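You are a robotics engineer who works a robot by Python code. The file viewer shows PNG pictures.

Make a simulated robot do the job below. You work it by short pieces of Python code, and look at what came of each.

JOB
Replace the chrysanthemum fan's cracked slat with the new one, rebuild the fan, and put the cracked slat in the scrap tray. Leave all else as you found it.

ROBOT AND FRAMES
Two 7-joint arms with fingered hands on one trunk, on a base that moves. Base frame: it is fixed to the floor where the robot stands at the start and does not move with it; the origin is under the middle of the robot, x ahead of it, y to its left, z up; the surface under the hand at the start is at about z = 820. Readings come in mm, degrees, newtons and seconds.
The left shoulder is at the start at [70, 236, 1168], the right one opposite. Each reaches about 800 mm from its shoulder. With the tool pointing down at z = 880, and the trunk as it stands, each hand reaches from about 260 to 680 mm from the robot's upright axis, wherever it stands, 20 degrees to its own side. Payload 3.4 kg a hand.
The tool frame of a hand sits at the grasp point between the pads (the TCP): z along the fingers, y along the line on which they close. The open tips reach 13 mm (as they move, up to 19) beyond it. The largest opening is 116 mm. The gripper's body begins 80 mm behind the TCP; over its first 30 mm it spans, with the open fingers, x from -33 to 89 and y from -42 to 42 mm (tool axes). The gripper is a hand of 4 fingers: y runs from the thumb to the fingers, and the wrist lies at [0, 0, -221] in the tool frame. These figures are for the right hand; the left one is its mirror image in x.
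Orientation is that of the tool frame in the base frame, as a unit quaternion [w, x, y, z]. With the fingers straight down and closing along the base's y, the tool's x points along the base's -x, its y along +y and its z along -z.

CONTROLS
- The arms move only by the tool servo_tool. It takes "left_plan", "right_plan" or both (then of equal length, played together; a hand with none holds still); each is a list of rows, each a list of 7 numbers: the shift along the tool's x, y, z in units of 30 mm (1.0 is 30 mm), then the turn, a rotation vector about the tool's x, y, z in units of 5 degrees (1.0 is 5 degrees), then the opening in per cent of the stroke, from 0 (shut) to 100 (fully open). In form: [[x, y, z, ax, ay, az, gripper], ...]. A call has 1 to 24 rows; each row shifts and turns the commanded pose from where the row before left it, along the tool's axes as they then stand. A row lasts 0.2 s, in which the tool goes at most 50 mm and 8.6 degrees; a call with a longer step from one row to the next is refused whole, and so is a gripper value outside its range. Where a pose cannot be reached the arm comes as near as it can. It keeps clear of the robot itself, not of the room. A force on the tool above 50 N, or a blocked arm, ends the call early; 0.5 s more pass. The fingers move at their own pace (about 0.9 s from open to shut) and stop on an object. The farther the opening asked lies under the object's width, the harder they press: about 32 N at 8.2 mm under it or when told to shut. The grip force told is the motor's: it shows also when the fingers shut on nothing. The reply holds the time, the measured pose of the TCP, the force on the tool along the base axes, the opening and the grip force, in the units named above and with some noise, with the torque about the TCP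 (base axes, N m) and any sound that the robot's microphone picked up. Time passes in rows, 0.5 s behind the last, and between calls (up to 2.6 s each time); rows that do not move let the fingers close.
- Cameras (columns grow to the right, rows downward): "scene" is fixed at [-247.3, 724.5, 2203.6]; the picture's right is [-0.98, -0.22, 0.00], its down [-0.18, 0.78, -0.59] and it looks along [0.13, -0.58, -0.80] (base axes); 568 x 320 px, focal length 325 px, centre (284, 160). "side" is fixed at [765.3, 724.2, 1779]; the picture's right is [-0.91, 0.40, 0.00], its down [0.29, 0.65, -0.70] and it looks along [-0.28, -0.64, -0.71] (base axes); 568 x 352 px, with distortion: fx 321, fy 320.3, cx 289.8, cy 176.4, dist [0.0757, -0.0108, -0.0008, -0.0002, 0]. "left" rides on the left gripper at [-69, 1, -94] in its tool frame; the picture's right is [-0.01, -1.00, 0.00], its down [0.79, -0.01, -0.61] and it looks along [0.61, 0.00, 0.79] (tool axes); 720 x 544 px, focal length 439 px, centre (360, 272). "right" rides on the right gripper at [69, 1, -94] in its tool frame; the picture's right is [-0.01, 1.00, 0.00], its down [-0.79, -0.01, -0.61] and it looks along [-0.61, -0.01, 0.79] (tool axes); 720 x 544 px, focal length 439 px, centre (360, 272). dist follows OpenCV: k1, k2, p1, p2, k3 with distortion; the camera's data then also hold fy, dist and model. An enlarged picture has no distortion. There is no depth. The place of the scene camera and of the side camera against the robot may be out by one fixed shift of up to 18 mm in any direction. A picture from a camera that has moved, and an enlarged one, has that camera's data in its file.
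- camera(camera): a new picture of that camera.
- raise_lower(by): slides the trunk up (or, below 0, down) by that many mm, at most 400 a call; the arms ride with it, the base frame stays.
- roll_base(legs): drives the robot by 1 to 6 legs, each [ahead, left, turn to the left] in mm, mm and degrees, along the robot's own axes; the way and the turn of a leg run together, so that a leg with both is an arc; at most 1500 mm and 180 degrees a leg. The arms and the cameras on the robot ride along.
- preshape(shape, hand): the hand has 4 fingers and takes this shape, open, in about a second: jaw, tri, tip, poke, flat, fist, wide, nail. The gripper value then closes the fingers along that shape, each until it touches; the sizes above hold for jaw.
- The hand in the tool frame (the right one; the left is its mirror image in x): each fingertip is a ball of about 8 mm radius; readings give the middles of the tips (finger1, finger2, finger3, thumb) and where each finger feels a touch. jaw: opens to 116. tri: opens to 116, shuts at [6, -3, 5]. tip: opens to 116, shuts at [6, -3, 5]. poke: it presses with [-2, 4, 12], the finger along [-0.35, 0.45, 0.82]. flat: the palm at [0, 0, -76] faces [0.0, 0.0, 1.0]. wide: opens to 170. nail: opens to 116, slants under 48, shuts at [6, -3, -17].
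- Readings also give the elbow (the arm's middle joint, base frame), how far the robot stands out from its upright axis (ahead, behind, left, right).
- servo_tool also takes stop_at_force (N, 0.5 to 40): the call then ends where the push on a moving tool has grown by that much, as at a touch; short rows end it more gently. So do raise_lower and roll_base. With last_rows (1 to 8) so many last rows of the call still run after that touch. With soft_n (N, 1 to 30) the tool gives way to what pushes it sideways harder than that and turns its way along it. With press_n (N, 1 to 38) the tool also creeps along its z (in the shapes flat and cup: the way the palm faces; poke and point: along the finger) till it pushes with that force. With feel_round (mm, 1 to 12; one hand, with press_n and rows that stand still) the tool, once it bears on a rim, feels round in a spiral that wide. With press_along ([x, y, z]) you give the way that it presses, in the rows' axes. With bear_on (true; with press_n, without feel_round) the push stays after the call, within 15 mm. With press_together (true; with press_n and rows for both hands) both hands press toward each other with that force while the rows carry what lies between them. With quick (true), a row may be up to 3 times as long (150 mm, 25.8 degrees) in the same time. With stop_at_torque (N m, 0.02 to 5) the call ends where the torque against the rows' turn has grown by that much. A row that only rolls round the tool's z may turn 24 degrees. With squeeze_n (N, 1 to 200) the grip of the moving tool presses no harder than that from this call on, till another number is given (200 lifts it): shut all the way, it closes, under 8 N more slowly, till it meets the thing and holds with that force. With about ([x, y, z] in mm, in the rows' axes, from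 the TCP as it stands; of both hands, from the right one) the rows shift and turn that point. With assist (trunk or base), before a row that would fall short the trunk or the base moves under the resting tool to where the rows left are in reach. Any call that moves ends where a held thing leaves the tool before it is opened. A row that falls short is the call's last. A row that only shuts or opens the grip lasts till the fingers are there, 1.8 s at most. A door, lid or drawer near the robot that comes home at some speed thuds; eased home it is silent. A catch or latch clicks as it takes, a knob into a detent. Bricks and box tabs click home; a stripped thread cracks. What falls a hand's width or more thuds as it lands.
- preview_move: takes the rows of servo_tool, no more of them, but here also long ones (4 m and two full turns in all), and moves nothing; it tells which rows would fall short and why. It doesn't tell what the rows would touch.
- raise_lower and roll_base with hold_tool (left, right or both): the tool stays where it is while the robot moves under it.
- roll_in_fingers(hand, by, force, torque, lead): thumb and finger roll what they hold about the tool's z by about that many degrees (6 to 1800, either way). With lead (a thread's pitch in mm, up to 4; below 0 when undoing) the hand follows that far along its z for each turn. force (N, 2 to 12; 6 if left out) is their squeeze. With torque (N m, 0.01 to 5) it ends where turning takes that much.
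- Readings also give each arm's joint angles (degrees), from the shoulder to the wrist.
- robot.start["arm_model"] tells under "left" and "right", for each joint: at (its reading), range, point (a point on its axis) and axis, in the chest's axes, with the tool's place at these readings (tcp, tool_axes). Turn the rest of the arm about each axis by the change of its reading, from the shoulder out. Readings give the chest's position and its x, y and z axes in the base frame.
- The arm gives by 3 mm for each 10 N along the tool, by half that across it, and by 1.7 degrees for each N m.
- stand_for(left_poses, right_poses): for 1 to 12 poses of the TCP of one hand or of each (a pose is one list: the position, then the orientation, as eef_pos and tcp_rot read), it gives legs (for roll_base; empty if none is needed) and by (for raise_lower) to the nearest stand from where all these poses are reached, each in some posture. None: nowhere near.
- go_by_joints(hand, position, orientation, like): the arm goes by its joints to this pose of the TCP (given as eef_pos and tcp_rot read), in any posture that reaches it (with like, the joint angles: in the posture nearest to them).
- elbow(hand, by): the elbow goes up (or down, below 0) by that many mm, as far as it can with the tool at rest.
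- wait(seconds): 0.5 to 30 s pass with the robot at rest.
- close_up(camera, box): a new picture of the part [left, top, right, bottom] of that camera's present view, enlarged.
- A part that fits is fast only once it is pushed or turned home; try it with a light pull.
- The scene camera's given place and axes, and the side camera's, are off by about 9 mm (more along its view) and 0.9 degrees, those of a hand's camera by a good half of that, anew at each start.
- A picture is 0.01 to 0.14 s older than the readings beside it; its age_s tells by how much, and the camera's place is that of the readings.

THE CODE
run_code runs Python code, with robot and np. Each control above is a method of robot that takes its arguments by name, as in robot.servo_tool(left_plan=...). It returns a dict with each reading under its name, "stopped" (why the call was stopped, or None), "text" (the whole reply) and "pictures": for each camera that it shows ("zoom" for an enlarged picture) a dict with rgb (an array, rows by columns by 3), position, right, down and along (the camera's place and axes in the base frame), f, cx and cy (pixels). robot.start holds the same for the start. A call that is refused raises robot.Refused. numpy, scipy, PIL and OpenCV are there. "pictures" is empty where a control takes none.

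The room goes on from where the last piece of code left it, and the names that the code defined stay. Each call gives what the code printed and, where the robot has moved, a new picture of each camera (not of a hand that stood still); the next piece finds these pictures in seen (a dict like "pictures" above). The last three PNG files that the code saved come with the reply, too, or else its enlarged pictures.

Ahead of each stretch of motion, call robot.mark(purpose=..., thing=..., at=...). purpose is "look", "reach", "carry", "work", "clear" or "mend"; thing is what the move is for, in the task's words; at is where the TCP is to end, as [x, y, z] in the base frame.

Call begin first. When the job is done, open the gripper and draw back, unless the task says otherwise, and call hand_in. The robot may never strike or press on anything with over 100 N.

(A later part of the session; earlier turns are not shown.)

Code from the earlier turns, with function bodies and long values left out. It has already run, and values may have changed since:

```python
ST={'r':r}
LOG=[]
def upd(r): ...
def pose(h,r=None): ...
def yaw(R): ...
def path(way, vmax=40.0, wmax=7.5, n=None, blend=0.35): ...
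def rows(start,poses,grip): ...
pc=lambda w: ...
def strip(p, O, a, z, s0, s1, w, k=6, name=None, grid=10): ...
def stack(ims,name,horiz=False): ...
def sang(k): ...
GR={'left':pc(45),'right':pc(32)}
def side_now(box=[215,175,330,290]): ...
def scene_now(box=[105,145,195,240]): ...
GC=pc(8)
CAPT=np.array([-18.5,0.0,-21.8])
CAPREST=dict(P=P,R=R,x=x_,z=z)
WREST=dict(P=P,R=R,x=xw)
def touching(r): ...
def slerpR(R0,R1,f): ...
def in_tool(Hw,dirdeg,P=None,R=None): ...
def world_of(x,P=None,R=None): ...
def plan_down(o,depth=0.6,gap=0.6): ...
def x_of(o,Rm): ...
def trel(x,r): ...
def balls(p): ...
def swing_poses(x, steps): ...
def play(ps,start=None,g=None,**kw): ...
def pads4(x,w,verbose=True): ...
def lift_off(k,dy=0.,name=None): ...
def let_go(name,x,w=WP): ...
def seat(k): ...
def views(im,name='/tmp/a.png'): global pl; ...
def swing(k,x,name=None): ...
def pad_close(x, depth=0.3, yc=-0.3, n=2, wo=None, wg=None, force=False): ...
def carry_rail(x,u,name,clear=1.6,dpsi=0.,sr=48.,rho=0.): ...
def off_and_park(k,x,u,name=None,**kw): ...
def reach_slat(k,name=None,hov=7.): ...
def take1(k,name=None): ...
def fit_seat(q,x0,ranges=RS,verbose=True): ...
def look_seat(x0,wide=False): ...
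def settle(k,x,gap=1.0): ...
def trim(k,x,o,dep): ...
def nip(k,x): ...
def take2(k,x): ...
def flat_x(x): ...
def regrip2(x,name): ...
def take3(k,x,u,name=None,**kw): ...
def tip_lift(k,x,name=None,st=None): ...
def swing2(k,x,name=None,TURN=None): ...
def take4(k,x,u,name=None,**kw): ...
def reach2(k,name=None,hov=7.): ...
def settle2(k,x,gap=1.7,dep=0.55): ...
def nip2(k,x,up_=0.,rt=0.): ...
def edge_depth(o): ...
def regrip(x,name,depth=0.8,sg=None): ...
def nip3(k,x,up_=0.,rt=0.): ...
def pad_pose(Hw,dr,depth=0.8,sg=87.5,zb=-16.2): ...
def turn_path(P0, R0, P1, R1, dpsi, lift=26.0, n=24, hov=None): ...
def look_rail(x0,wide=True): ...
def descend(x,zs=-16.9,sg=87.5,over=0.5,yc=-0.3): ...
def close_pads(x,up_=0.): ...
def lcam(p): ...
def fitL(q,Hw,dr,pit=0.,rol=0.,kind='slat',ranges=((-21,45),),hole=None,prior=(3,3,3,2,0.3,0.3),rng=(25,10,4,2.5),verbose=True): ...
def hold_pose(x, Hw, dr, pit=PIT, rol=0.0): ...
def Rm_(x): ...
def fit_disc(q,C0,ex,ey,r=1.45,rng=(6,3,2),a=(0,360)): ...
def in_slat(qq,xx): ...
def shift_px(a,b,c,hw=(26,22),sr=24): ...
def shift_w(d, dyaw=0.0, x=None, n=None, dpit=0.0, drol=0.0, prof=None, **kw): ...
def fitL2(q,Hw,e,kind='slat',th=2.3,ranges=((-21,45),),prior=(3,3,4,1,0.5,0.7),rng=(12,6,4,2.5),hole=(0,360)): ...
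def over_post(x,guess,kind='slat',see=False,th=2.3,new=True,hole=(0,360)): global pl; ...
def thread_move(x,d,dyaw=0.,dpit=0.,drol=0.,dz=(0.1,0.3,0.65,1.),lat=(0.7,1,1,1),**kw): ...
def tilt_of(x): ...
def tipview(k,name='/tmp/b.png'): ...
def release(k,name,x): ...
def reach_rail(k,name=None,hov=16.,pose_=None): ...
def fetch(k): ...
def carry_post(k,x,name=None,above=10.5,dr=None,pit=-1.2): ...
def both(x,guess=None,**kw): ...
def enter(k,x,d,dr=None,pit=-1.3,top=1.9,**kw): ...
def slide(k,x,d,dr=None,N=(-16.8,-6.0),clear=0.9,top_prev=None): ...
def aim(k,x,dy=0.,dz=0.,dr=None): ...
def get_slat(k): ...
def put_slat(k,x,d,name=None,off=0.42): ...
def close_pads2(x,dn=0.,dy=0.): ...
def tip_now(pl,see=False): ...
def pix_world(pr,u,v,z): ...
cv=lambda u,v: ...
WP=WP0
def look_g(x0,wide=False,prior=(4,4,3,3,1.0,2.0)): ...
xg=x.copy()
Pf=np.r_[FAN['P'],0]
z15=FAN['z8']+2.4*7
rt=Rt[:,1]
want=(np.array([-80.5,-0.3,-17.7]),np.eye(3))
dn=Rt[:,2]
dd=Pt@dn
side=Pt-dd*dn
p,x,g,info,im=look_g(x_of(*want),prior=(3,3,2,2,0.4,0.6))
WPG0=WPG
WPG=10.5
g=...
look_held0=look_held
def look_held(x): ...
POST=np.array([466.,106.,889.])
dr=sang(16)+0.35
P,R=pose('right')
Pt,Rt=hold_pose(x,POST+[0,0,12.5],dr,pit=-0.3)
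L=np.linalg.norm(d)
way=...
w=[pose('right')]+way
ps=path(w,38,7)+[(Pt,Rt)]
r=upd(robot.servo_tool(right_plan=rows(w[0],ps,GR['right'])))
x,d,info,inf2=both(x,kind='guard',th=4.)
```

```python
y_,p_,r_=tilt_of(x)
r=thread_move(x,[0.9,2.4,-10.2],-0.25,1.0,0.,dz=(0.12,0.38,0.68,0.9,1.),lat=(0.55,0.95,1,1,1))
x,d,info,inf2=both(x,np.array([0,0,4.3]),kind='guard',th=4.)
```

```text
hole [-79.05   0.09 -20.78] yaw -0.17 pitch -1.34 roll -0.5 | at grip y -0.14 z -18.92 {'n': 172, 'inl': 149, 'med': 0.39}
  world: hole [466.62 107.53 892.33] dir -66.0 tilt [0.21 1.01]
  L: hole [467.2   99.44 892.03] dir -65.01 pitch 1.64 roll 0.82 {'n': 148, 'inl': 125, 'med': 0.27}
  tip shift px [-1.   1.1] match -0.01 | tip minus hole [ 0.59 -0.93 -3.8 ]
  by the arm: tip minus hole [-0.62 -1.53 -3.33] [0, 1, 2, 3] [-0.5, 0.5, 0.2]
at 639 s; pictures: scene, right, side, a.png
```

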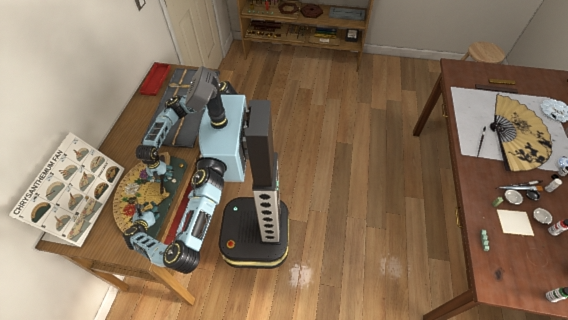

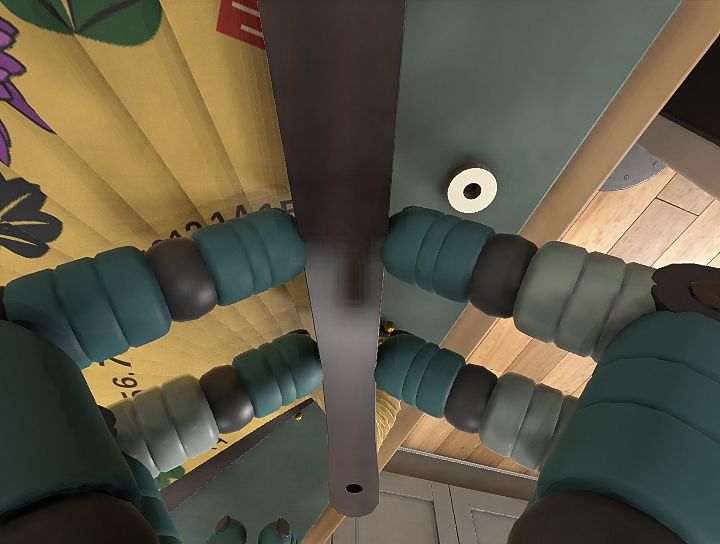

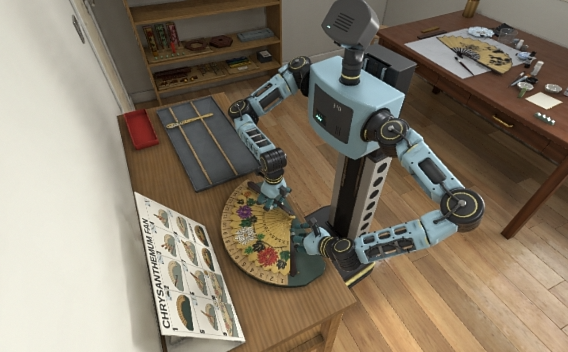

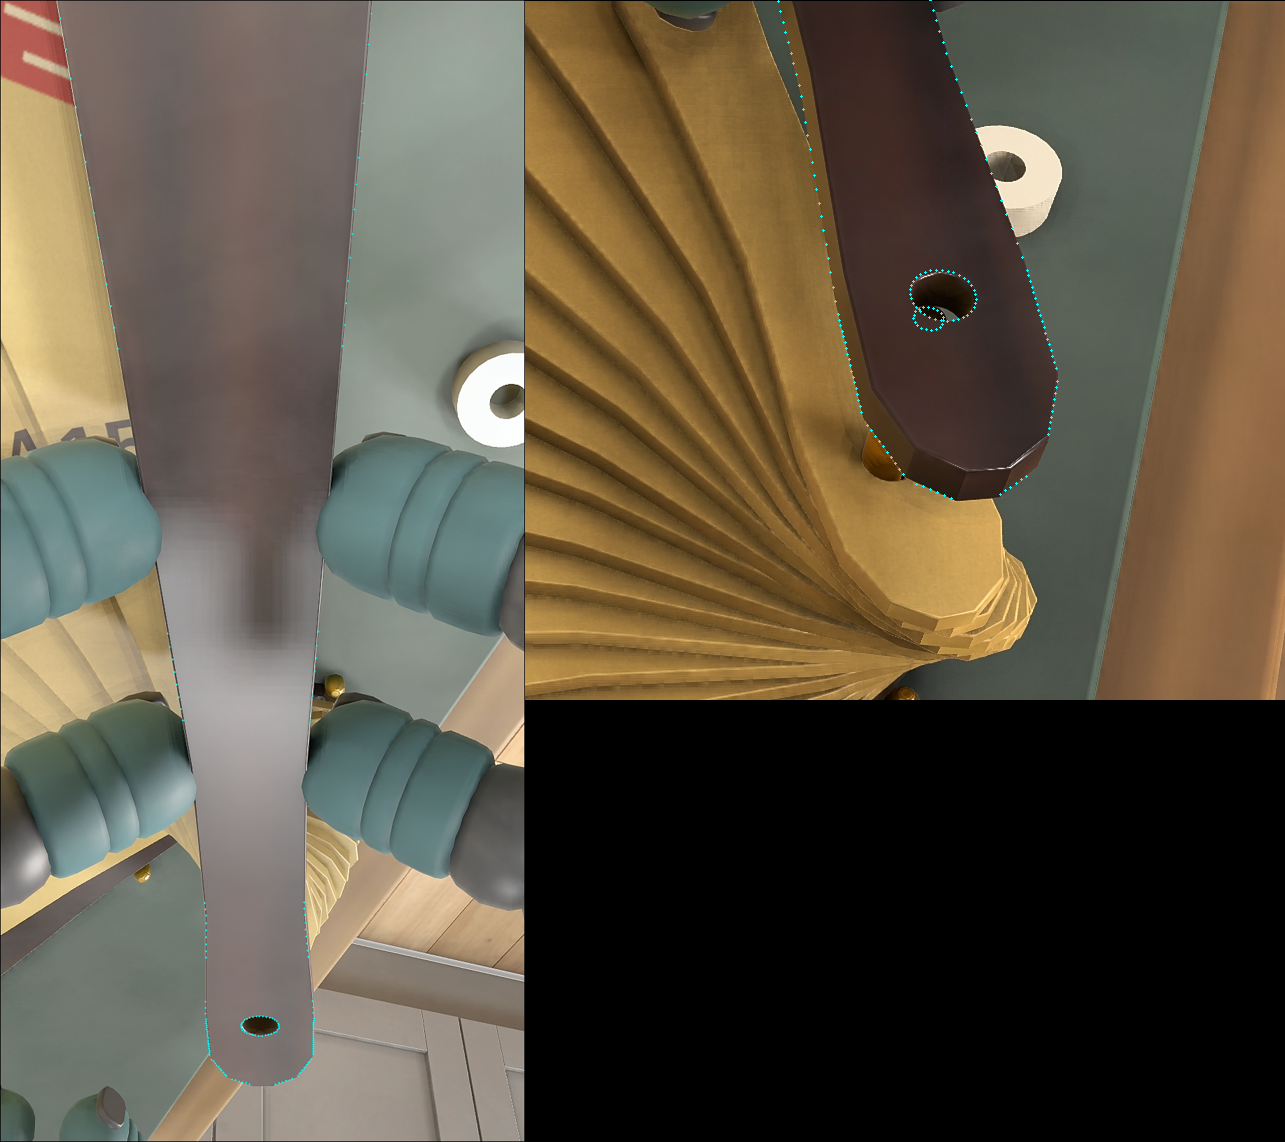

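```python
P,R=pose('right');dzN=min((R@(np.array([e,-16.3,-6.])-x[:3]))[2] for e in (-19,19));dz=-17.7+0.3-dzN+d[2];print(dzN,dz)
r=thread_move(x,[0.45,-1.15,dz],-0.1,0.,0.,dz=(0.02,0.12,0.34,0.62,0.87,1.),lat=(1,1,1,1,1,1))
p,x,inf2,im=look_held(x);print('  ',r['stopped'],r['right_wrist_force'],touching(r));views(im);tipview(16)
```

```text
-13.284150514330333 -7.9116552838890275
  hole [-79.55  -0.19 -20.06] yaw 0.06 pitch -0.99 roll -0.1 | at grip y -0.10 z -18.68 {'n': 172, 'inl': 137, 'med': 0.4}
  world: hole [465.46 107.33 883.39] dir -66.1 tilt [0.56 0.59]
   None [0.6, 1.1, -0.8] [0, 1, 2, 3]
at 641 s; pictures: scene, right, side, a.png, b.png
```

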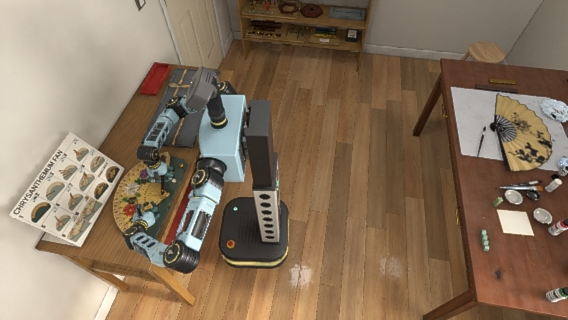

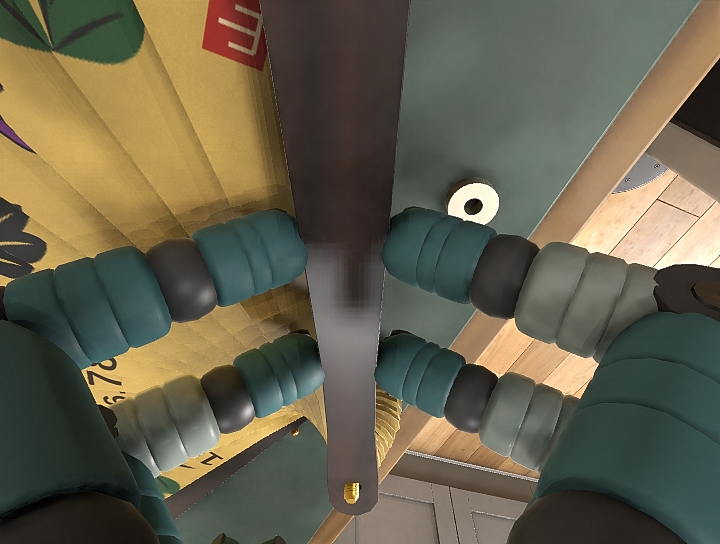

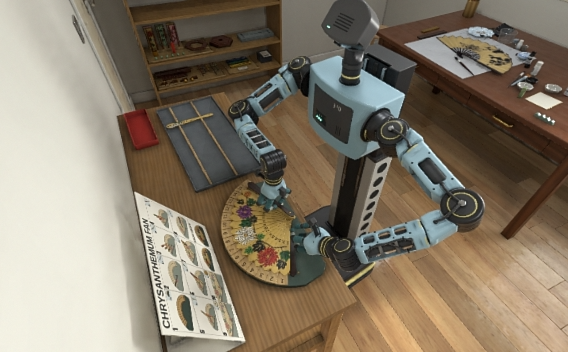

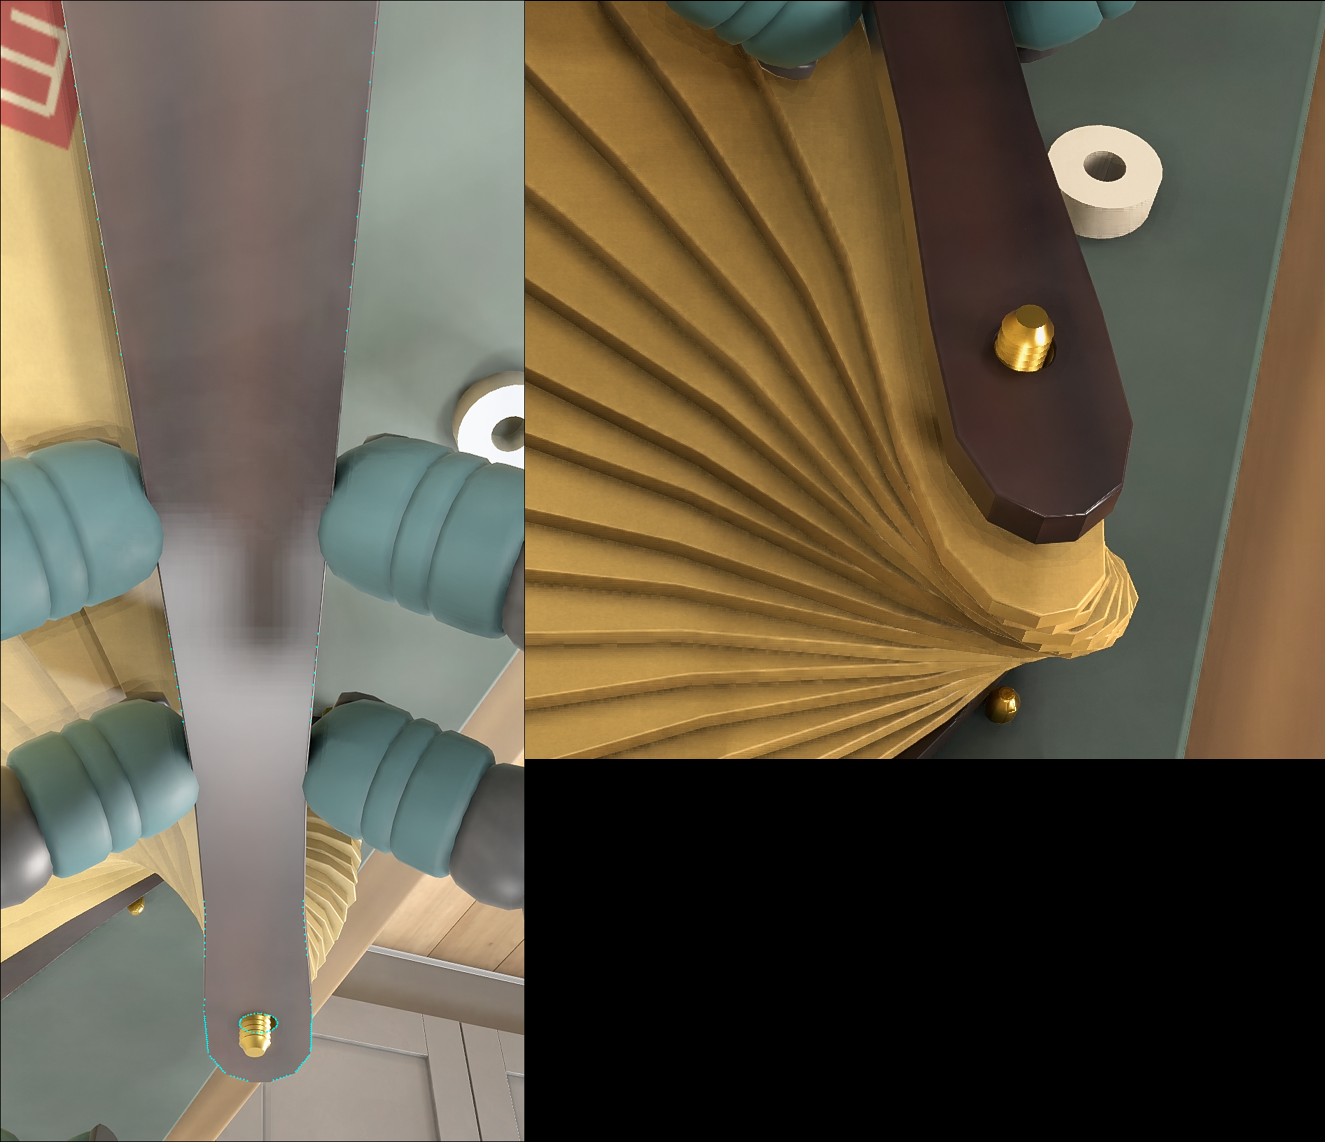

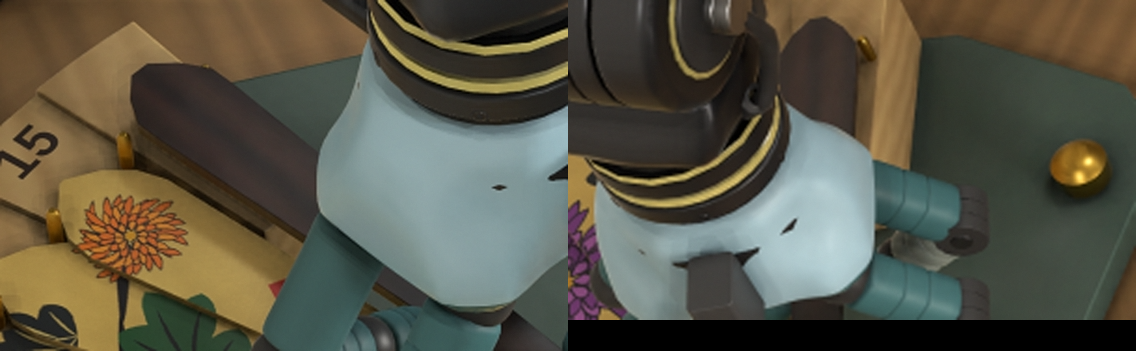

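```python
Sn=side_now();Cn=scene_now()
a=strip(Sn,Pf,sang(16),z15+4.1+10.5,160,235,30,k=9);b=strip(Cn,Pf,sang(16),z15+4.1+10.5,160,235,30,k=9);stack([a,b],'/tmp/a.png',True)
```

```text
at 641 s; pictures: a.png
```

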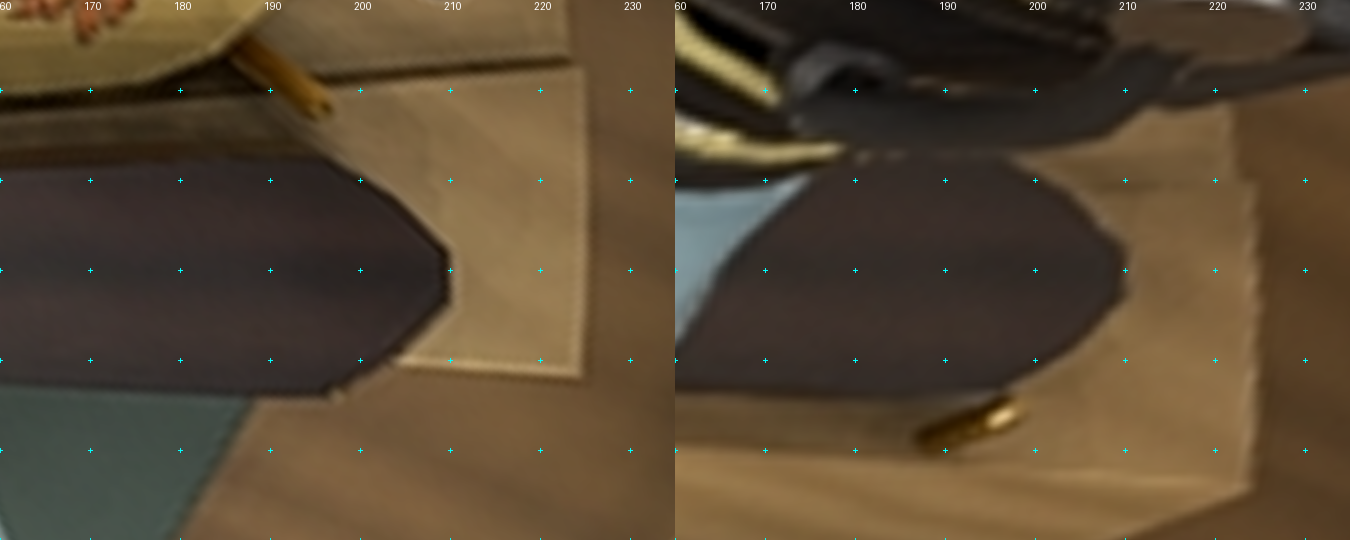

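```python
P,R=pose('right');robot.mark(purpose='clear',thing='top guard',at=(P+[0,0,0.5]).tolist())
r=upd(robot.servo_tool(right_plan=[[0]*6+[pc(WP)]]));GR['right']=pc(WP)
Hw,dr_=world_of(x);p,x,g,info,im=look_g(in_tool(np.r_[Hw[:2],875.8],dr_),prior=(3,3,3,2,1.,2.));print(r['stopped'],touching(r),r.get('right_mean force'));views(im);tipview(16)
print(WREST);print(CAPREST)
print(CAPT,GC)
```

```text
hole [-80.27  -1.21  -9.85] yaw 0.44 pitch -1.21 roll -0.1 | at grip y -0.60 z -8.15 {'n': 172, 'inl': 136, 'med': 0.34}
  world: hole [466.32 107.81 873.02] dir -66.7 tilt [0.44 0.51]
None [] [-0.05, 0.4, -0.01]
{'P': array([444.1,  10.6, 828.8]), 'R': array([[ 0.92,  0.4 ,  0.01],
       [ 0.4 , -0.92,  0.01],
       [ 0.01, -0.  , -1.  ]]), 'x': array([19.91,  2.01, -9.62])}
{'P': array([478.2, -69.2, 825.1]), 'R': array([[ 0.94,  0.34, -0.  ],
       [ 0.34, -0.94,  0.  ],
       [-0.  , -0.  , -1.  ]]), 'x': array([-17.98,   0.17, -19.02]), 'z': {'position': array([543.5, -46.1, 919.8]), 'right': array([ 0.33, -0.94, -0.  ]), 'down': array([-0.75, -0.27,  0.61]), 'along': array([-0.57, -0.2 , -0.79]), 'f': 1754.3, 'cx': 404.0, 'cy': 0.0, 'age_s': 0.026, 'rgb': array([[[ 46,  66,  64],
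        [ 46,  66,  64],
        [ 43,  63,  61],
        ...,
        [122, 141, 139],
        [123, 142, 140],
        [126, 144, 142]],

       [[ 44,  65,  64],
        [ 45,  65,  63],
        [ 44,  64,  61],
        ...,
        [125, 143, 142],
        [125, 144, 142],
        [125, 144, 142]],

       [[ 45,  65,  64],
        [ 45,  66,  64],
        [ 45,  65,  62],
        ...,
        [127, 144, 144],
        [128, 146, 145],
        [125, 144, 142]],

       ...,

       [[ 36,  31,  27],
        [ 36,  30,  26],
        [ 36,  31,  26],
        ...,
        [168, 134, 102],
        [170, 136, 104],
        [170, 136, 104]],

       [[ 36,  31,  27],
        [ 36,  30,  26],
        [ 36,  30,  26],
        ...,
        [169, 135, 103],
        [170, 136, 104],
        [169, 134, 103]],

       [[ 34,  30,  25],
        [ 37,  30,  26],
        [ 36,  30,  26],
        ...,
        [170, 135, 104],
        [170, 135, 104],
        [170, 135, 103]]], shape=(544, 720, 3), dtype=uint8)}}
[-18.15   0.   -16.5 ]
[-18.5   0.  -21.8] 6.896551724137931
at 642 s; pictures: scene, right, side, a.png, b.png
```

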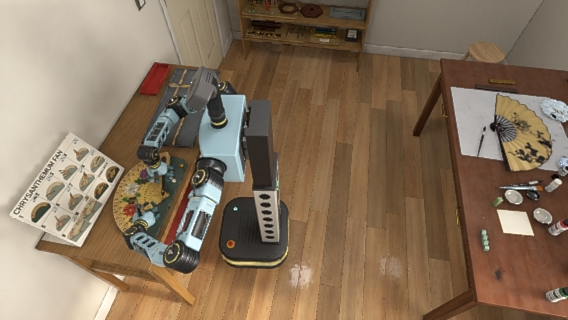

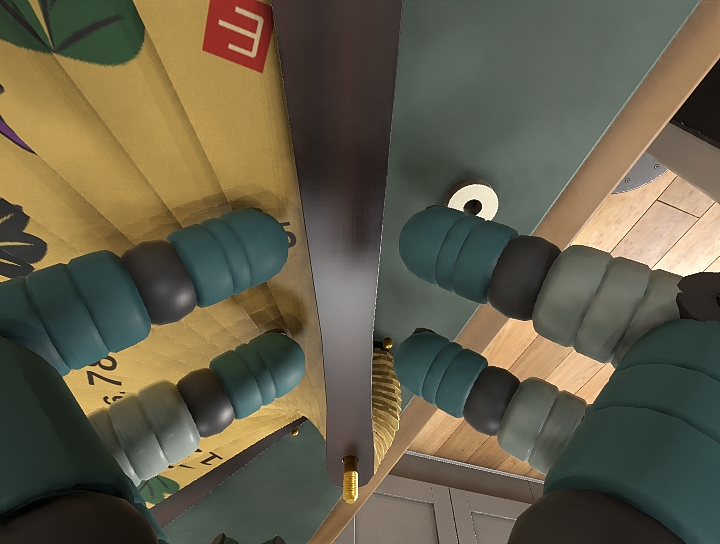

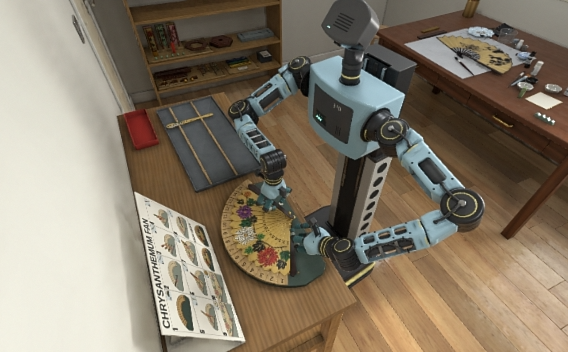

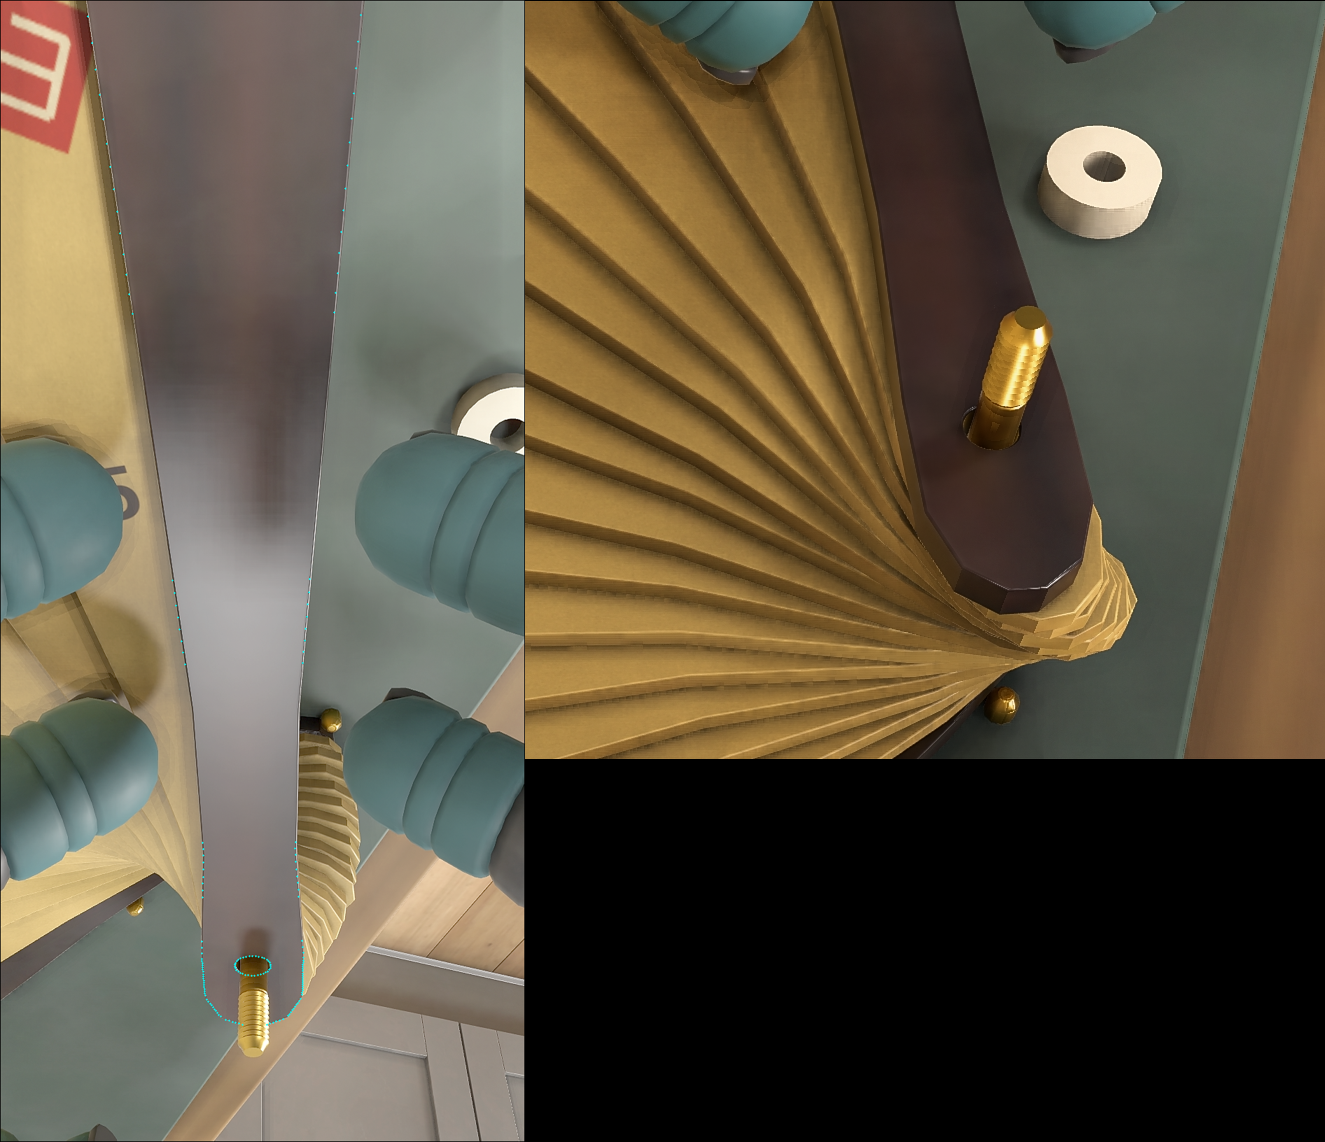

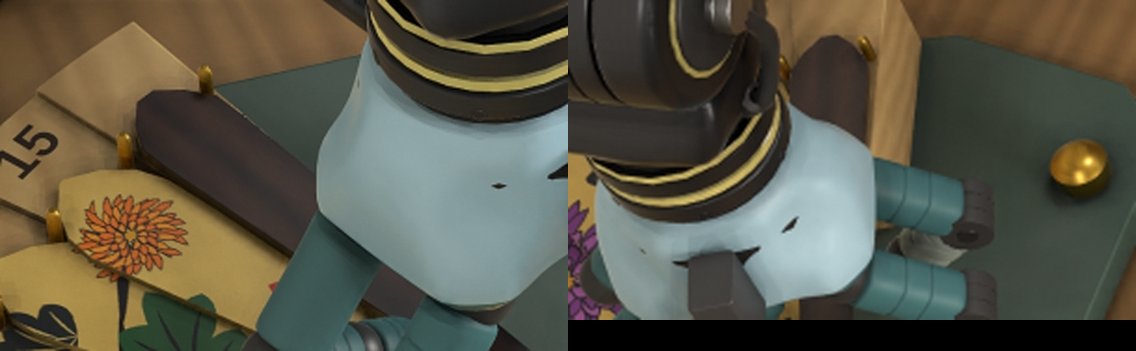

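```python
look_held=look_held0;WPG=WPG0
for i,L in enumerate(LOG):
    if L['t']<215:
        P,R=pose('right',L)
        print(i,L['t'],P.round(1),'%.0f'%(yaw(R)%360),'w',L['right_grip_width'],'g',L['right_grasp_force'],'F',L['right_wrist_force'],'Tz',L['right_wrist_torque'][2],'tc',touching(L),'| L',np.round(L['left_eef_pos'],0).tolist(),L['left_wrist_force'][2],(L['stopped'] or '')[:50])
```

```text
0 4.0 [ 698.   -88.9 1063.4] 190 w 115.9 g 0.0 F [-0.3, -0.2, 0.1] Tz -0.01 tc [] | L [556.0, 301.0, 1119.0] -0.5 
1 8.4 [497.2  20.3 975.4] 293 w 31.1 g 0.3 F [-0.3, 0.3, -0.1] Tz 0.02 tc [] | L [436.0, 197.0, 972.0] -0.6 
2 8.9 [497.4  20.3 975.4] 293 w 31.1 g 0.1 F [-0.1, -0.4, -0.3] Tz 0.02 tc [] | L [436.0, 197.0, 972.0] 0.1 
3 11.1 [502.4  40.7 879.5] 293 w 0.2 g 32.0 F [-0.3, -0.1, -0.6] Tz 0.04 tc [] | L [458.0, 131.0, 932.0] -0.5 
4 12.8 [497.1  38.6 864.7] 293 w 0.2 g 31.6 F [-0.3, -0.7, 16.4] Tz -0.08 tc [] | L [458.0, 131.0, 932.0] 0.9 
5 14.8 [497.1  39.  864.4] 293 w 0.2 g 32.5 F [0.3, -1.2, 14.5] Tz -0.02 tc [] | L [468.0, 98.0, 909.0] 0.1 
6 23.6 [498.6  36.6 865.8] 293 w 0.2 g 31.8 F [5.4, -10.1, 15.5] Tz -0.05 tc [] | L [469.0, 105.0, 909.0] 1.5 
7 29.8 [496.9  39.2 866.6] 293 w 0.2 g 31.9 F [1.6, -3.1, 13.7] Tz -0.03 tc [] | L [466.0, 114.0, 909.0] 0.0 
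8 31.7 [496.5  37.5 890. ] 293 w 22.1 g 0.1 F [-1.0, -0.1, 0.3] Tz 0.01 tc [] | L [466.0, 114.0, 909.0] -0.3 
9 33.6 [496.4  37.3 890.3] 293 w 23.0 g 0.1 F [-0.6, -0.2, 0.1] Tz -0.03 tc [] | L [490.0, 180.0, 878.0] -0.1 
10 36.6 [496.2  37.4 890.3] 293 w 23.0 g 0.1 F [0.9, -0.3, 0.1] Tz -0.01 tc [] | L [489.0, 176.0, 870.0] 2.9 
11 38.6 [496.2  37.4 890.4] 293 w 23.0 g 0.0 F [-0.4, -0.5, 1.0] Tz 0.0 tc [] | L [490.0, 170.0, 869.0] 4.6 
12 40.2 [474.1  91.8 875.1] 305 w 33.1 g 0.1 F [-0.7, 0.4, -0.5] Tz 0.02 tc [] | L [490.0, 170.0, 869.0] 3.0 
13 41.6 [470.8  86.1 874.1] 305 w 33.4 g 0.0 F [0.8, 1.7, 0.0] Tz 0.0 tc [2] | L [490.0, 170.0, 869.0] 3.0 
14 43.0 [467.2  83.3 875.1] 305 w 34.1 g 0.0 F [1.7, 1.5, 0.1] Tz -0.02 tc [2] | L [492.0, 170.0, 867.0] 1.2 
15 44.8 [479.8  86.4 875. ] 305 w 33.2 g 0.0 F [-0.4, -0.1, 0.1] Tz -0.02 tc [] | L [492.0, 170.0, 865.0] 4.3 
16 46.1 [480.   86.5 875. ] 305 w 32.9 g 0.1 F [0.4, -0.7, 0.2] Tz -0.01 tc [] | L [485.0, 171.0, 865.0] 3.1 
17 47.7 [487.   91.  875.2] 305 w 33.5 g 0.1 F [-1.5, -1.4, 0.5] Tz 0.03 tc [1] | L [485.0, 171.0, 865.0] 2.0 
18 49.1 [492.6  92.7 874.3] 305 w 33.2 g 0.1 F [-1.2, -1.3, -1.0] Tz 0.03 tc [1] | L [485.0, 172.0, 865.0] 2.3 
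19 63.2 [482.9  89.4 873.7] 305 w 27.1 g 0.1 F [0.1, -0.4, -0.2] Tz -0.01 tc [] | L [485.0, 172.0, 865.0] 2.9 
20 65.1 [482.4  89.2 873.9] 305 w 26.8 g 0.1 F [0.2, 0.0, -1.0] Tz -0.04 tc [] | L [487.0, 171.0, 863.0] 16.0 
21 71.2 [480.5  90.2 874.7] 305 w 9.1 g 0.1 F [-1.0, -1.2, 3.6] Tz -0.01 tc [1, 2] | L [487.0, 171.0, 863.0] 14.8 
22 75.5 [480.6  89.9 874.7] 305 w 8.8 g 0.1 F [-0.3, 1.1, -7.2] Tz -0.04 tc [1, 2] | L [487.0, 171.0, 863.0] 12.7 stopped in row 6 (right hand): the force on the to
23 79.3 [479.5  91.1 873.4] 305 w 8.9 g 0.0 F [-2.0, -0.2, -6.3] Tz -0.01 tc [1, 2] | L [490.0, 171.0, 862.0] 24.7 
24 80.9 [479.4  90.9 873.3] 305 w 9.1 g 0.0 F [-0.9, 0.9, -3.4] Tz -0.05 tc [1, 2] | L [490.0, 171.0, 862.0] 25.0 stopped in row 6 (right hand): the force on the to
25 82.2 [479.4  90.9 873.1] 305 w 9.1 g 0.1 F [-0.8, 2.0, -3.9] Tz -0.07 tc [1, 2] | L [491.0, 171.0, 862.0] 35.5 
26 83.7 [478.7  89.8 875.2] 305 w 8.9 g 0.0 F [0.6, 1.5, -21.1] Tz 0.04 tc [1, 2] | L [490.0, 170.0, 861.0] 34.5 
27 90.6 [484.2  96.1 873.2] 325 w 9.1 g 0.1 F [-0.2, 1.1, -5.2] Tz -0.02 tc [1, 2] | L [490.0, 170.0, 861.0] 33.9 
28 96.1 [486.6 101.2 874.3] 351 w 9.1 g 0.1 F [-0.1, -1.4, -6.0] Tz 0.03 tc [1, 2] | L [490.0, 170.0, 861.0] 34.7 
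29 101.5 [471.8  87.2 873.8] 281 w 9.1 g 0.0 F [0.9, -1.4, -1.9] Tz 0.11 tc [1, 2] | L [490.0, 170.0, 861.0] 34.8 stopped in row 15 (right hand): the torque grew by
30 104.2 [471.9  87.3 873.6] 281 w 9.1 g 0.0 F [-0.7, -2.5, -0.8] Tz 0.1 tc [1, 2] | L [491.0, 171.0, 865.0] 17.9 
31 108.3 [486.  114.9 873.7] 27 w 9.2 g 0.1 F [-2.3, -5.1, -2.2] Tz 0.03 tc [1, 2] | L [491.0, 171.0, 865.0] 14.3 
32 112.0 [453.8  98.6 874.4] 207 w 29.8 g 0.0 F [-0.3, -0.2, 0.0] Tz 0.0 tc [] | L [490.0, 171.0, 865.0] 14.5 
33 114.1 [451.4  98.3 873.8] 207 w 11.9 g 15.0 F [0.1, -1.3, -2.0] Tz 0.01 tc [1, 2] | L [490.0, 171.0, 865.0] 15.0 
34 119.4 [485.7 114.2 872.9] 27 w 11.3 g 14.4 F [1.8, -0.5, -1.5] Tz 0.02 tc [1, 2] | L [490.0, 171.0, 865.0] 16.7 
35 123.0 [449.7  97.7 875.1] 207 w 30.5 g 0.0 F [0.5, -0.1, 0.2] Tz 0.0 tc [] | L [490.0, 171.0, 862.0] 15.6 
36 125.1 [450.7  96.1 874.5] 207 w 7.9 g 0.0 F [-0.6, 0.8, 3.2] Tz 0.01 tc [1, 2] | L [490.0, 171.0, 862.0] 14.5 
37 131.1 [484.4 113.8 873.6] 27 w 7.9 g 0.2 F [2.1, 2.7, -2.1] Tz -0.02 tc [1, 2] | L [490.0, 171.0, 862.0] 16.5 
38 134.8 [452.4  96.4 875.9] 207 w 29.4 g 0.0 F [0.1, -0.2, 0.3] Tz 0.0 tc [] | L [490.0, 171.0, 862.0] 15.3 
39 137.8 [450.2  96.5 874.6] 207 w 9.5 g 0.1 F [0.2, -1.4, 2.0] Tz -0.03 tc [1, 2] | L [490.0, 171.0, 862.0] 15.2 
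40 143.9 [484.7 113.4 875.2] 27 w 8.5 g 0.0 F [1.9, 2.4, -3.8] Tz -0.06 tc [1, 2] | L [490.0, 171.0, 862.0] 16.2 
41 147.3 [450.8  95.3 876.8] 207 w 30.0 g 0.0 F [-0.5, 0.2, 0.6] Tz 0.0 tc [] | L [489.0, 171.0, 862.0] 15.9 
42 150.4 [450.2  96.9 873.6] 207 w 12.1 g 16.2 F [-1.0, -1.9, 0.6] Tz -0.05 tc [1, 2] | L [490.0, 171.0, 862.0] 15.3 
43 156.4 [484.3 113.2 874.8] 27 w 11.4 g 14.5 F [2.0, -2.5, -2.0] Tz 0.0 tc [1, 2] | L [490.0, 171.0, 862.0] 15.5 
44 160.2 [450.7  97.5 875. ] 207 w 29.9 g 0.1 F [-0.6, -0.5, 0.2] Tz -0.01 tc [] | L [490.0, 171.0, 862.0] 15.0 
45 163.3 [450.6  96.8 876. ] 207 w 8.5 g 0.2 F [0.2, -1.5, 2.9] Tz 0.04 tc [1, 2] | L [489.0, 171.0, 862.0] 15.5 
46 169.4 [484.  113.7 874.8] 28 w 8.4 g 0.0 F [2.3, 3.1, -3.0] Tz -0.04 tc [1, 2] | L [490.0, 171.0, 862.0] 17.0 
47 174.0 [451.3  96.6 875.6] 207 w 29.6 g 0.0 F [0.8, -0.7, 0.0] Tz -0.03 tc [] | L [489.0, 170.0, 863.0] 15.0 
48 176.8 [451.1  95.6 874.3] 207 w 10.4 g 0.2 F [-1.2, -1.3, 0.9] Tz 0.01 tc [1, 2] | L [489.0, 170.0, 863.0] 14.8 
49 182.9 [482.9 115.6 875.5] 27 w 9.0 g 0.0 F [2.5, 5.0, -2.8] Tz -0.08 tc [1, 2] | L [489.0, 170.0, 863.0] 16.1 
50 187.5 [450.2  96.  876.3] 207 w 29.5 g 0.0 F [0.8, 0.2, 0.3] Tz -0.02 tc [] | L [489.0, 170.0, 863.0] 15.1 
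51 189.8 [450.5  95.8 876.6] 207 w 8.5 g 0.2 F [-0.5, -1.4, 3.8] Tz -0.03 tc [1, 2] | L [489.0, 170.0, 863.0] 15.4 
52 195.3 [483.8 112.1 876.6] 27 w 8.6 g 0.2 F [1.0, 1.2, -2.4] Tz -0.02 tc [1, 2] | L [489.0, 170.0, 863.0] 14.7 
53 198.6 [451.2  95.7 876.6] 207 w 30.0 g 0.1 F [-0.6, -0.1, 0.5] Tz 0.01 tc [] | L [489.0, 170.0, 863.0] 16.0 
54 201.6 [450.  95. 875.] 207 w 12.1 g 15.7 F [-0.5, -0.7, -0.2] Tz 0.0 tc [1, 2] | L [489.0, 170.0, 863.0] 16.1 
55 207.6 [483.7 112.  875.8] 28 w 7.6 g 0.1 F [0.7, 0.1, -0.2] Tz 0.0 tc [1, 2] | L [489.0, 170.0, 863.0] 16.5 
56 214.9 [482.4 113.6 893.8] 27 w 7.8 g 0.1 F [-0.3, -0.9, 1.2] Tz 0.02 tc [1, 2] | L [489.0, 170.0, 862.0] 16.2
at 642 s; pictures: none, as the robot has not moved
```

```python
for i,r in enumerate(LOG[:72]):
    P,R=pose('right',r);PL,RL=pose('left',r)
    print(i,'t%.0f'%r['t'],P.round(1),'psi %.1f'%yaw(R),'z',R[:,2].round(3)[:2],'w',r['right_grip_width'],'g',r['right_grasp_force'],'F',r['right_wrist_force'],r.get('right_shape'),'q7',r['right_joint angles'][-1],'| L',PL.round(1),r['left_wrist_force'],str(r['stopped'])[:40])
print(ST['r']['text'])
```

```text
35.5] None
26 t84 [478.7  89.8 875.2] psi -54.9 z [ 0.01 -0.01] w 8.9 g 0.0 F [0.6, 1.5, -21.1] nail q7 63.7 | L [490.2 169.7 861.4] [1.8, -0.8, 34.5] None
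27 t91 [484.2  96.1 873.2] psi -35.2 z [0. 0.] w 9.1 g 0.1 F [-0.2, 1.1, -5.2] nail q7 42.6 | L [490.  169.6 861.4] [2.1, 0.0, 33.9] None
28 t96 [486.6 101.2 874.3] psi -8.9 z [ 0. -0.] w 9.1 g 0.1 F [-0.1, -1.4, -6.0] nail q7 15.5 | L [490.  169.6 861.3] [2.5, 1.0, 34.7] None
29 t102 [471.8  87.2 873.8] psi -79.1 z [ 0. -0.] w 9.1 g 0.0 F [0.9, -1.4, -1.9] nail q7 88.6 | L [489.9 169.6 861.3] [2.3, -0.5, 34.8] stopped in row 15 (right hand): the torq
30 t104 [471.9  87.3 873.6] psi -78.8 z [ 0. -0.] w 9.1 g 0.0 F [-0.7, -2.5, -0.8] nail q7 88.5 | L [490.7 170.6 865. ] [1.4, 2.3, 17.9] None
31 t108 [486.  114.9 873.7] psi 27.3 z [0.01 0.  ] w 9.2 g 0.1 F [-2.3, -5.1, -2.2] nail q7 -20.7 | L [490.7 170.8 865. ] [2.0, 2.2, 14.3] None
32 t112 [453.8  98.6 874.4] psi -152.8 z [-0. -0.] w 29.8 g 0.0 F [-0.3, -0.2, 0.0] nail q7 164.3 | L [490.3 170.8 864.8] [1.4, 1.3, 14.5] None
33 t114 [451.4  98.3 873.8] psi -153.2 z [-0. -0.] w 11.9 g 15.0 F [0.1, -1.3, -2.0] nail q7 165.1 | L [490.3 170.6 864.7] [1.3, 2.0, 15.0] None
34 t119 [485.7 114.2 872.9] psi 27.0 z [-0. -0.] w 11.3 g 14.4 F [1.8, -0.5, -1.5] nail q7 -20.2 | L [490.3 170.8 864.8] [0.4, 1.6, 16.7] None
35 t123 [449.7  97.7 875.1] psi -152.8 z [ 0. -0.] w 30.5 g 0.0 F [0.5, -0.1, 0.2] nail q7 165.2 | L [489.7 171.2 861.9] [0.6, 0.5, 15.6] None
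36 t125 [450.7  96.1 874.5] psi -152.7 z [ 0. -0.] w 7.9 g 0.0 F [-0.6, 0.8, 3.2] nail q7 165.0 | L [489.5 171.2 861.9] [1.1, 1.5, 14.5] None
37 t131 [484.4 113.8 873.6] psi 27.4 z [-0. -0.] w 7.9 g 0.2 F [2.1, 2.7, -2.1] nail q7 -20.5 | L [489.6 171.  861.9] [-1.2, 1.1, 16.5] None
38 t135 [452.4  96.4 875.9] psi -152.9 z [ 0. -0.] w 29.4 g 0.0 F [0.1, -0.2, 0.3] nail q7 165.8 | L [489.5 170.9 861.9] [0.1, 0.6, 15.3] None
39 t138 [450.2  96.5 874.6] psi -152.8 z [ 0. -0.] w 9.5 g 0.1 F [0.2, -1.4, 2.0] nail q7 165.8 | L [489.6 170.8 861.8] [0.6, 0.9, 15.2] None
40 t144 [484.7 113.4 875.2] psi 27.3 z [ 0.01 -0.01] w 8.5 g 0.0 F [1.9, 2.4, -3.8] nail q7 -20.1 | L [489.6 170.7 861.9] [-0.4, -0.6, 16.2] None
41 t147 [450.8  95.3 876.8] psi -152.8 z [ 0. -0.] w 30.0 g 0.0 F [-0.5, 0.2, 0.6] nail q7 166.0 | L [489.4 170.8 862. ] [0.7, 0.3, 15.9] None
42 t150 [450.2  96.9 873.6] psi -152.6 z [ 0. -0.] w 12.1 g 16.2 F [-1.0, -1.9, 0.6] nail q7 165.8 | L [489.5 170.7 861.9] [-0.2, 1.6, 15.3] None
43 t156 [484.3 113.2 874.8] psi 27.1 z [ 0. -0.] w 11.4 g 14.5 F [2.0, -2.5, -2.0] nail q7 -20.1 | L [489.5 171.1 862. ] [0.4, 1.6, 15.5] None
44 t160 [450.7  97.5 875. ] psi -152.7 z [ 0. -0.] w 29.9 g 0.1 F [-0.6, -0.5, 0.2] nail q7 165.9 | L [489.5 170.8 861.9] [1.1, 0.0, 15.0] None
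45 t163 [450.6  96.8 876. ] psi -152.6 z [ 0. -0.] w 8.5 g 0.2 F [0.2, -1.5, 2.9] nail q7 166.0 | L [489.4 170.8 861.9] [-0.4, 0.6, 15.5] None
46 t169 [484.  113.7 874.8] psi 27.5 z [-0. -0.] w 8.4 g 0.0 F [2.3, 3.1, -3.0] nail q7 -20.3 | L [489.6 170.9 862. ] [-0.3, 0.2, 17.0] None
47 t174 [451.3  96.6 875.6] psi -152.9 z [0. 0.] w 29.6 g 0.0 F [0.8, -0.7, 0.0] nail q7 166.7 | L [489.3 170.1 862.8] [0.2, 1.1, 15.0] None
48 t177 [451.1  95.6 874.3] psi -152.8 z [-0.  0.] w 10.4 g 0.2 F [-1.2, -1.3, 0.9] nail q7 166.5 | L [489.1 170.1 862.9] [0.0, 1.4, 14.8] None
49 t183 [482.9 115.6 875.5] psi 27.4 z [-0.  0.] w 9.0 g 0.0 F [2.5, 5.0, -2.8] nail q7 -20.2 | L [489.3 170.1 862.9] [0.0, -0.4, 16.1] None
50 t188 [450.2  96.  876.3] psi -152.8 z [ 0. -0.] w 29.5 g 0.0 F [0.8, 0.2, 0.3] nail q7 166.7 | L [489.  169.8 862.7] [-0.6, -0.7, 15.1] None
51 t190 [450.5  95.8 876.6] psi -152.7 z [0. 0.] w 8.5 g 0.2 F [-0.5, -1.4, 3.8] nail q7 166.6 | L [488.9 169.9 862.8] [-0.9, -0.3, 15.4] None
52 t195 [483.8 112.1 876.6] psi 27.3 z [-0. -0.] w 8.6 g 0.2 F [1.0, 1.2, -2.4] nail q7 -20.2 | L [489.4 170.  862.9] [-0.3, -0.5, 14.7] None
53 t199 [451.2  95.7 876.6] psi -152.8 z [-0. -0.] w 30.0 g 0.1 F [-0.6, -0.1, 0.5] nail q7 166.5 | L [489.  169.8 862.8] [0.4, 0.2, 16.0] None
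54 t202 [450.  95. 875.] psi -152.7 z [-0. -0.] w 12.1 g 15.7 F [-0.5, -0.7, -0.2] nail q7 166.6 | L [489.  169.8 862.9] [0.4, 1.0, 16.1] None
55 t208 [483.7 112.  875.8] psi 27.5 z [-0. -0.] w 7.6 g 0.1 F [0.7, 0.1, -0.2] nail q7 -20.0 | L [489.2 170.4 862.6] [-0.7, 1.6, 16.5] None
56 t215 [482.4 113.6 893.8] psi 27.3 z [-0. -0.] w 7.8 g 0.1 F [-0.3, -0.9, 1.2] nail q7 -19.6 | L [489.3 170.3 862.5] [0.5, 1.7, 16.2] None
57 t219 [477.7 -68.1 836.7] psi 19.9 z [-0.  0.] w 7.8 g 0.0 F [0.4, 0.3, -0.6] nail q7 -9.6 | L [489.1 170.2 862.5] [-1.3, 1.1, 15.5] None
58 t224 [477.7 -68.7 825. ] psi 20.0 z [-0.  0.] w 7.8 g 0.0 F [-0.5, 0.4, 1.6] nail q7 -9.7 | L [489.2 170.3 862.6] [0.0, 1.6, 15.9] stopped in row 10 (right hand): the forc
59 t225 [478.2 -69.2 825.1] psi 19.9 z [-0.  0.] w 27.8 g 0.1 F [-0.1, -0.6, 0.8] nail q7 -9.8 | L [489.4 170.3 862.6] [0.2, 1.1, 15.4] None
60 t229 [447.6  95.7 885.1] psi 23.4 z [0. 0.] w 23.0 g 0.0 F [0.2, 0.4, 0.6] nail q7 -8.2 | L [489.3 170.4 862.6] [-0.3, 0.4, 16.7] None
61 t236 [450.3  96.3 868.3] psi 23.5 z [0.01 0.01] w 23.1 g 0.0 F [-1.5, 0.5, 3.7] nail q7 -9.0 | L [489.  170.  862.8] [0.7, 0.1, 20.4] stopped in row 10 (right hand): the forc
62 t237 [450.2  96.8 868.8] psi 23.5 z [0.01 0.01] w 4.8 g 0.1 F [-1.1, -0.4, 3.7] nail q7 -8.9 | L [488.9 170.  862.8] [0.8, 0.5, 14.9] None
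63 t238 [450.1  96.5 869.9] psi 23.7 z [0.01 0.01] w 0.0 g 5.8 F [-0.9, 1.0, 3.5] nail q7 -8.9 | L [488.9 170.  862.8] [0.9, -0.3, 15.7] None
64 t239 [449.7  97.1 891.1] psi 23.5 z [0.01 0.01] w 0.0 g 5.7 F [0.1, 0.5, 0.1] nail q7 -8.6 | L [490.  169.9 860.8] [-2.5, -0.2, 17.3] None
65 t245 [443.5   9.  834.8] psi 23.5 z [0.01 0.01] w 0.0 g 6.0 F [-0.6, -0.9, 0.4] nail q7 -4.8 | L [490.  169.9 860.8] [-2.2, 0.1, 15.4] None
66 t247 [444.   10.6 828.9] psi 23.4 z [0.01 0.01] w 0.0 g 6.1 F [0.2, 0.3, 0.0] nail q7 -4.9 | L [490.  169.9 860.8] [-1.6, -0.5, 15.8] stopped in row 7 (right hand): the force
67 t253 [444.1  10.6 828.8] psi 23.4 z [0.01 0.01] w 19.4 g 0.1 F [0.1, -0.6, 0.4] nail q7 -5.0 | L [490.1 169.9 860.8] [-2.4, -0.5, 15.6] None
68 t260 [504.   15.3 876.7] psi -65.9 z [-0.01 -0.  ] w 16.2 g 0.0 F [-0.4, 0.1, 0.4] nail q7 72.4 | L [490.1 169.9 860.8] [-2.4, -0.2, 15.3] None
69 t277 [505.6  17.1 866.5] psi -67.2 z [-0.01 -0.  ] w 16.2 g 0.0 F [-0.1, -0.1, 2.2] nail q7 73.1 | L [490.8 170.4 862. ] [5.5, 3.5, 16.5] stopped in row 11 (right hand): the forc
70 t279 [506.9  17.  869.4] psi -67.0 z [-0.01 -0.  ] w 2.0 g 5.7 F [1.1, 1.0, 12.4] nail q7 72.9 | L [489.3 170.8 865.5] [-2.0, 0.4, 1.6] None
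71 t281 [507.9  17.3 875.2] psi -66.7 z [-0.01 -0.  ] w 0.0 g 5.5 F [1.2, 2.6, -0.9] nail q7 73.1 | L [490.4 169.  869.1] [0.5, 0.6, 1.2] None
t: 642.2
left_eef_pos: [480.6, 196.4, 893.4]
left_tcp_rot: [0.403, 0.509, 0.702, -0.293]
left_wrist_force: [0.5, -0.8, 0.0]
left_mean force: [-0.33, 0.04, 0.19]
left_wrist_torque: [-0.01, 0.02, 0.04]
left_grip_width: 5.4
left_grasp_force: 0.1
left_shape: tip
left_fingertips: [[-19.8, 11.0, 4.9], [19.2, 11.0, 5.0], [18.9, -11.7, 5.0], [-19.7, -10.2, 5.0]]
left_joint angles: [58.0, 84.5, -86.6, 111.7, 146.9, -45.7, -6.8]
left_elbow: [157.3, 445.3, 1140.5]
right_eef_pos: [497.6, 33.6, 865.5]
right_tcp_rot: [0.011, 0.837, -0.546, 0.01]
right_wrist_force: [-0.4, 0.2, -0.2]
right_mean force: [-0.05, 0.4, -0.01]
right_wrist_torque: [-0.02, 0.02, -0.02]
right_grip_width: 24.1
right_grasp_force: 0.0
right_shape: nail
right_fingertips: [[18.9, 19.0, -17.6], [-18.6, 20.0, -18.6], [-18.9, -20.1, -17.7], [19.0, -19.9, -18.1]]
right_joint angles: [66.5, 9.3, -81.2, 96.8, -112.9, 98.5, 70.6]
right_elbow: [492.2, -265.4, 1062.5]
right joints allow a turn about the tool's z of: [110.0, -240.0]
trunk travel left (down, up): [-675.0, 265.0]
robot x, y, heading: [127.9, -75.8, 10.3]
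stands out: [460.0, 263.0, 569.0, 305.0]
chest position: [131.4, -73.4, 1169.2]
chest axes: [[0.9843, 0.1763, -0.0023], [-0.1763, 0.9843, -0.0015], [0.002, 0.0019, 1.0]]
at 642 s; pictures: none, as the robot has not moved
```

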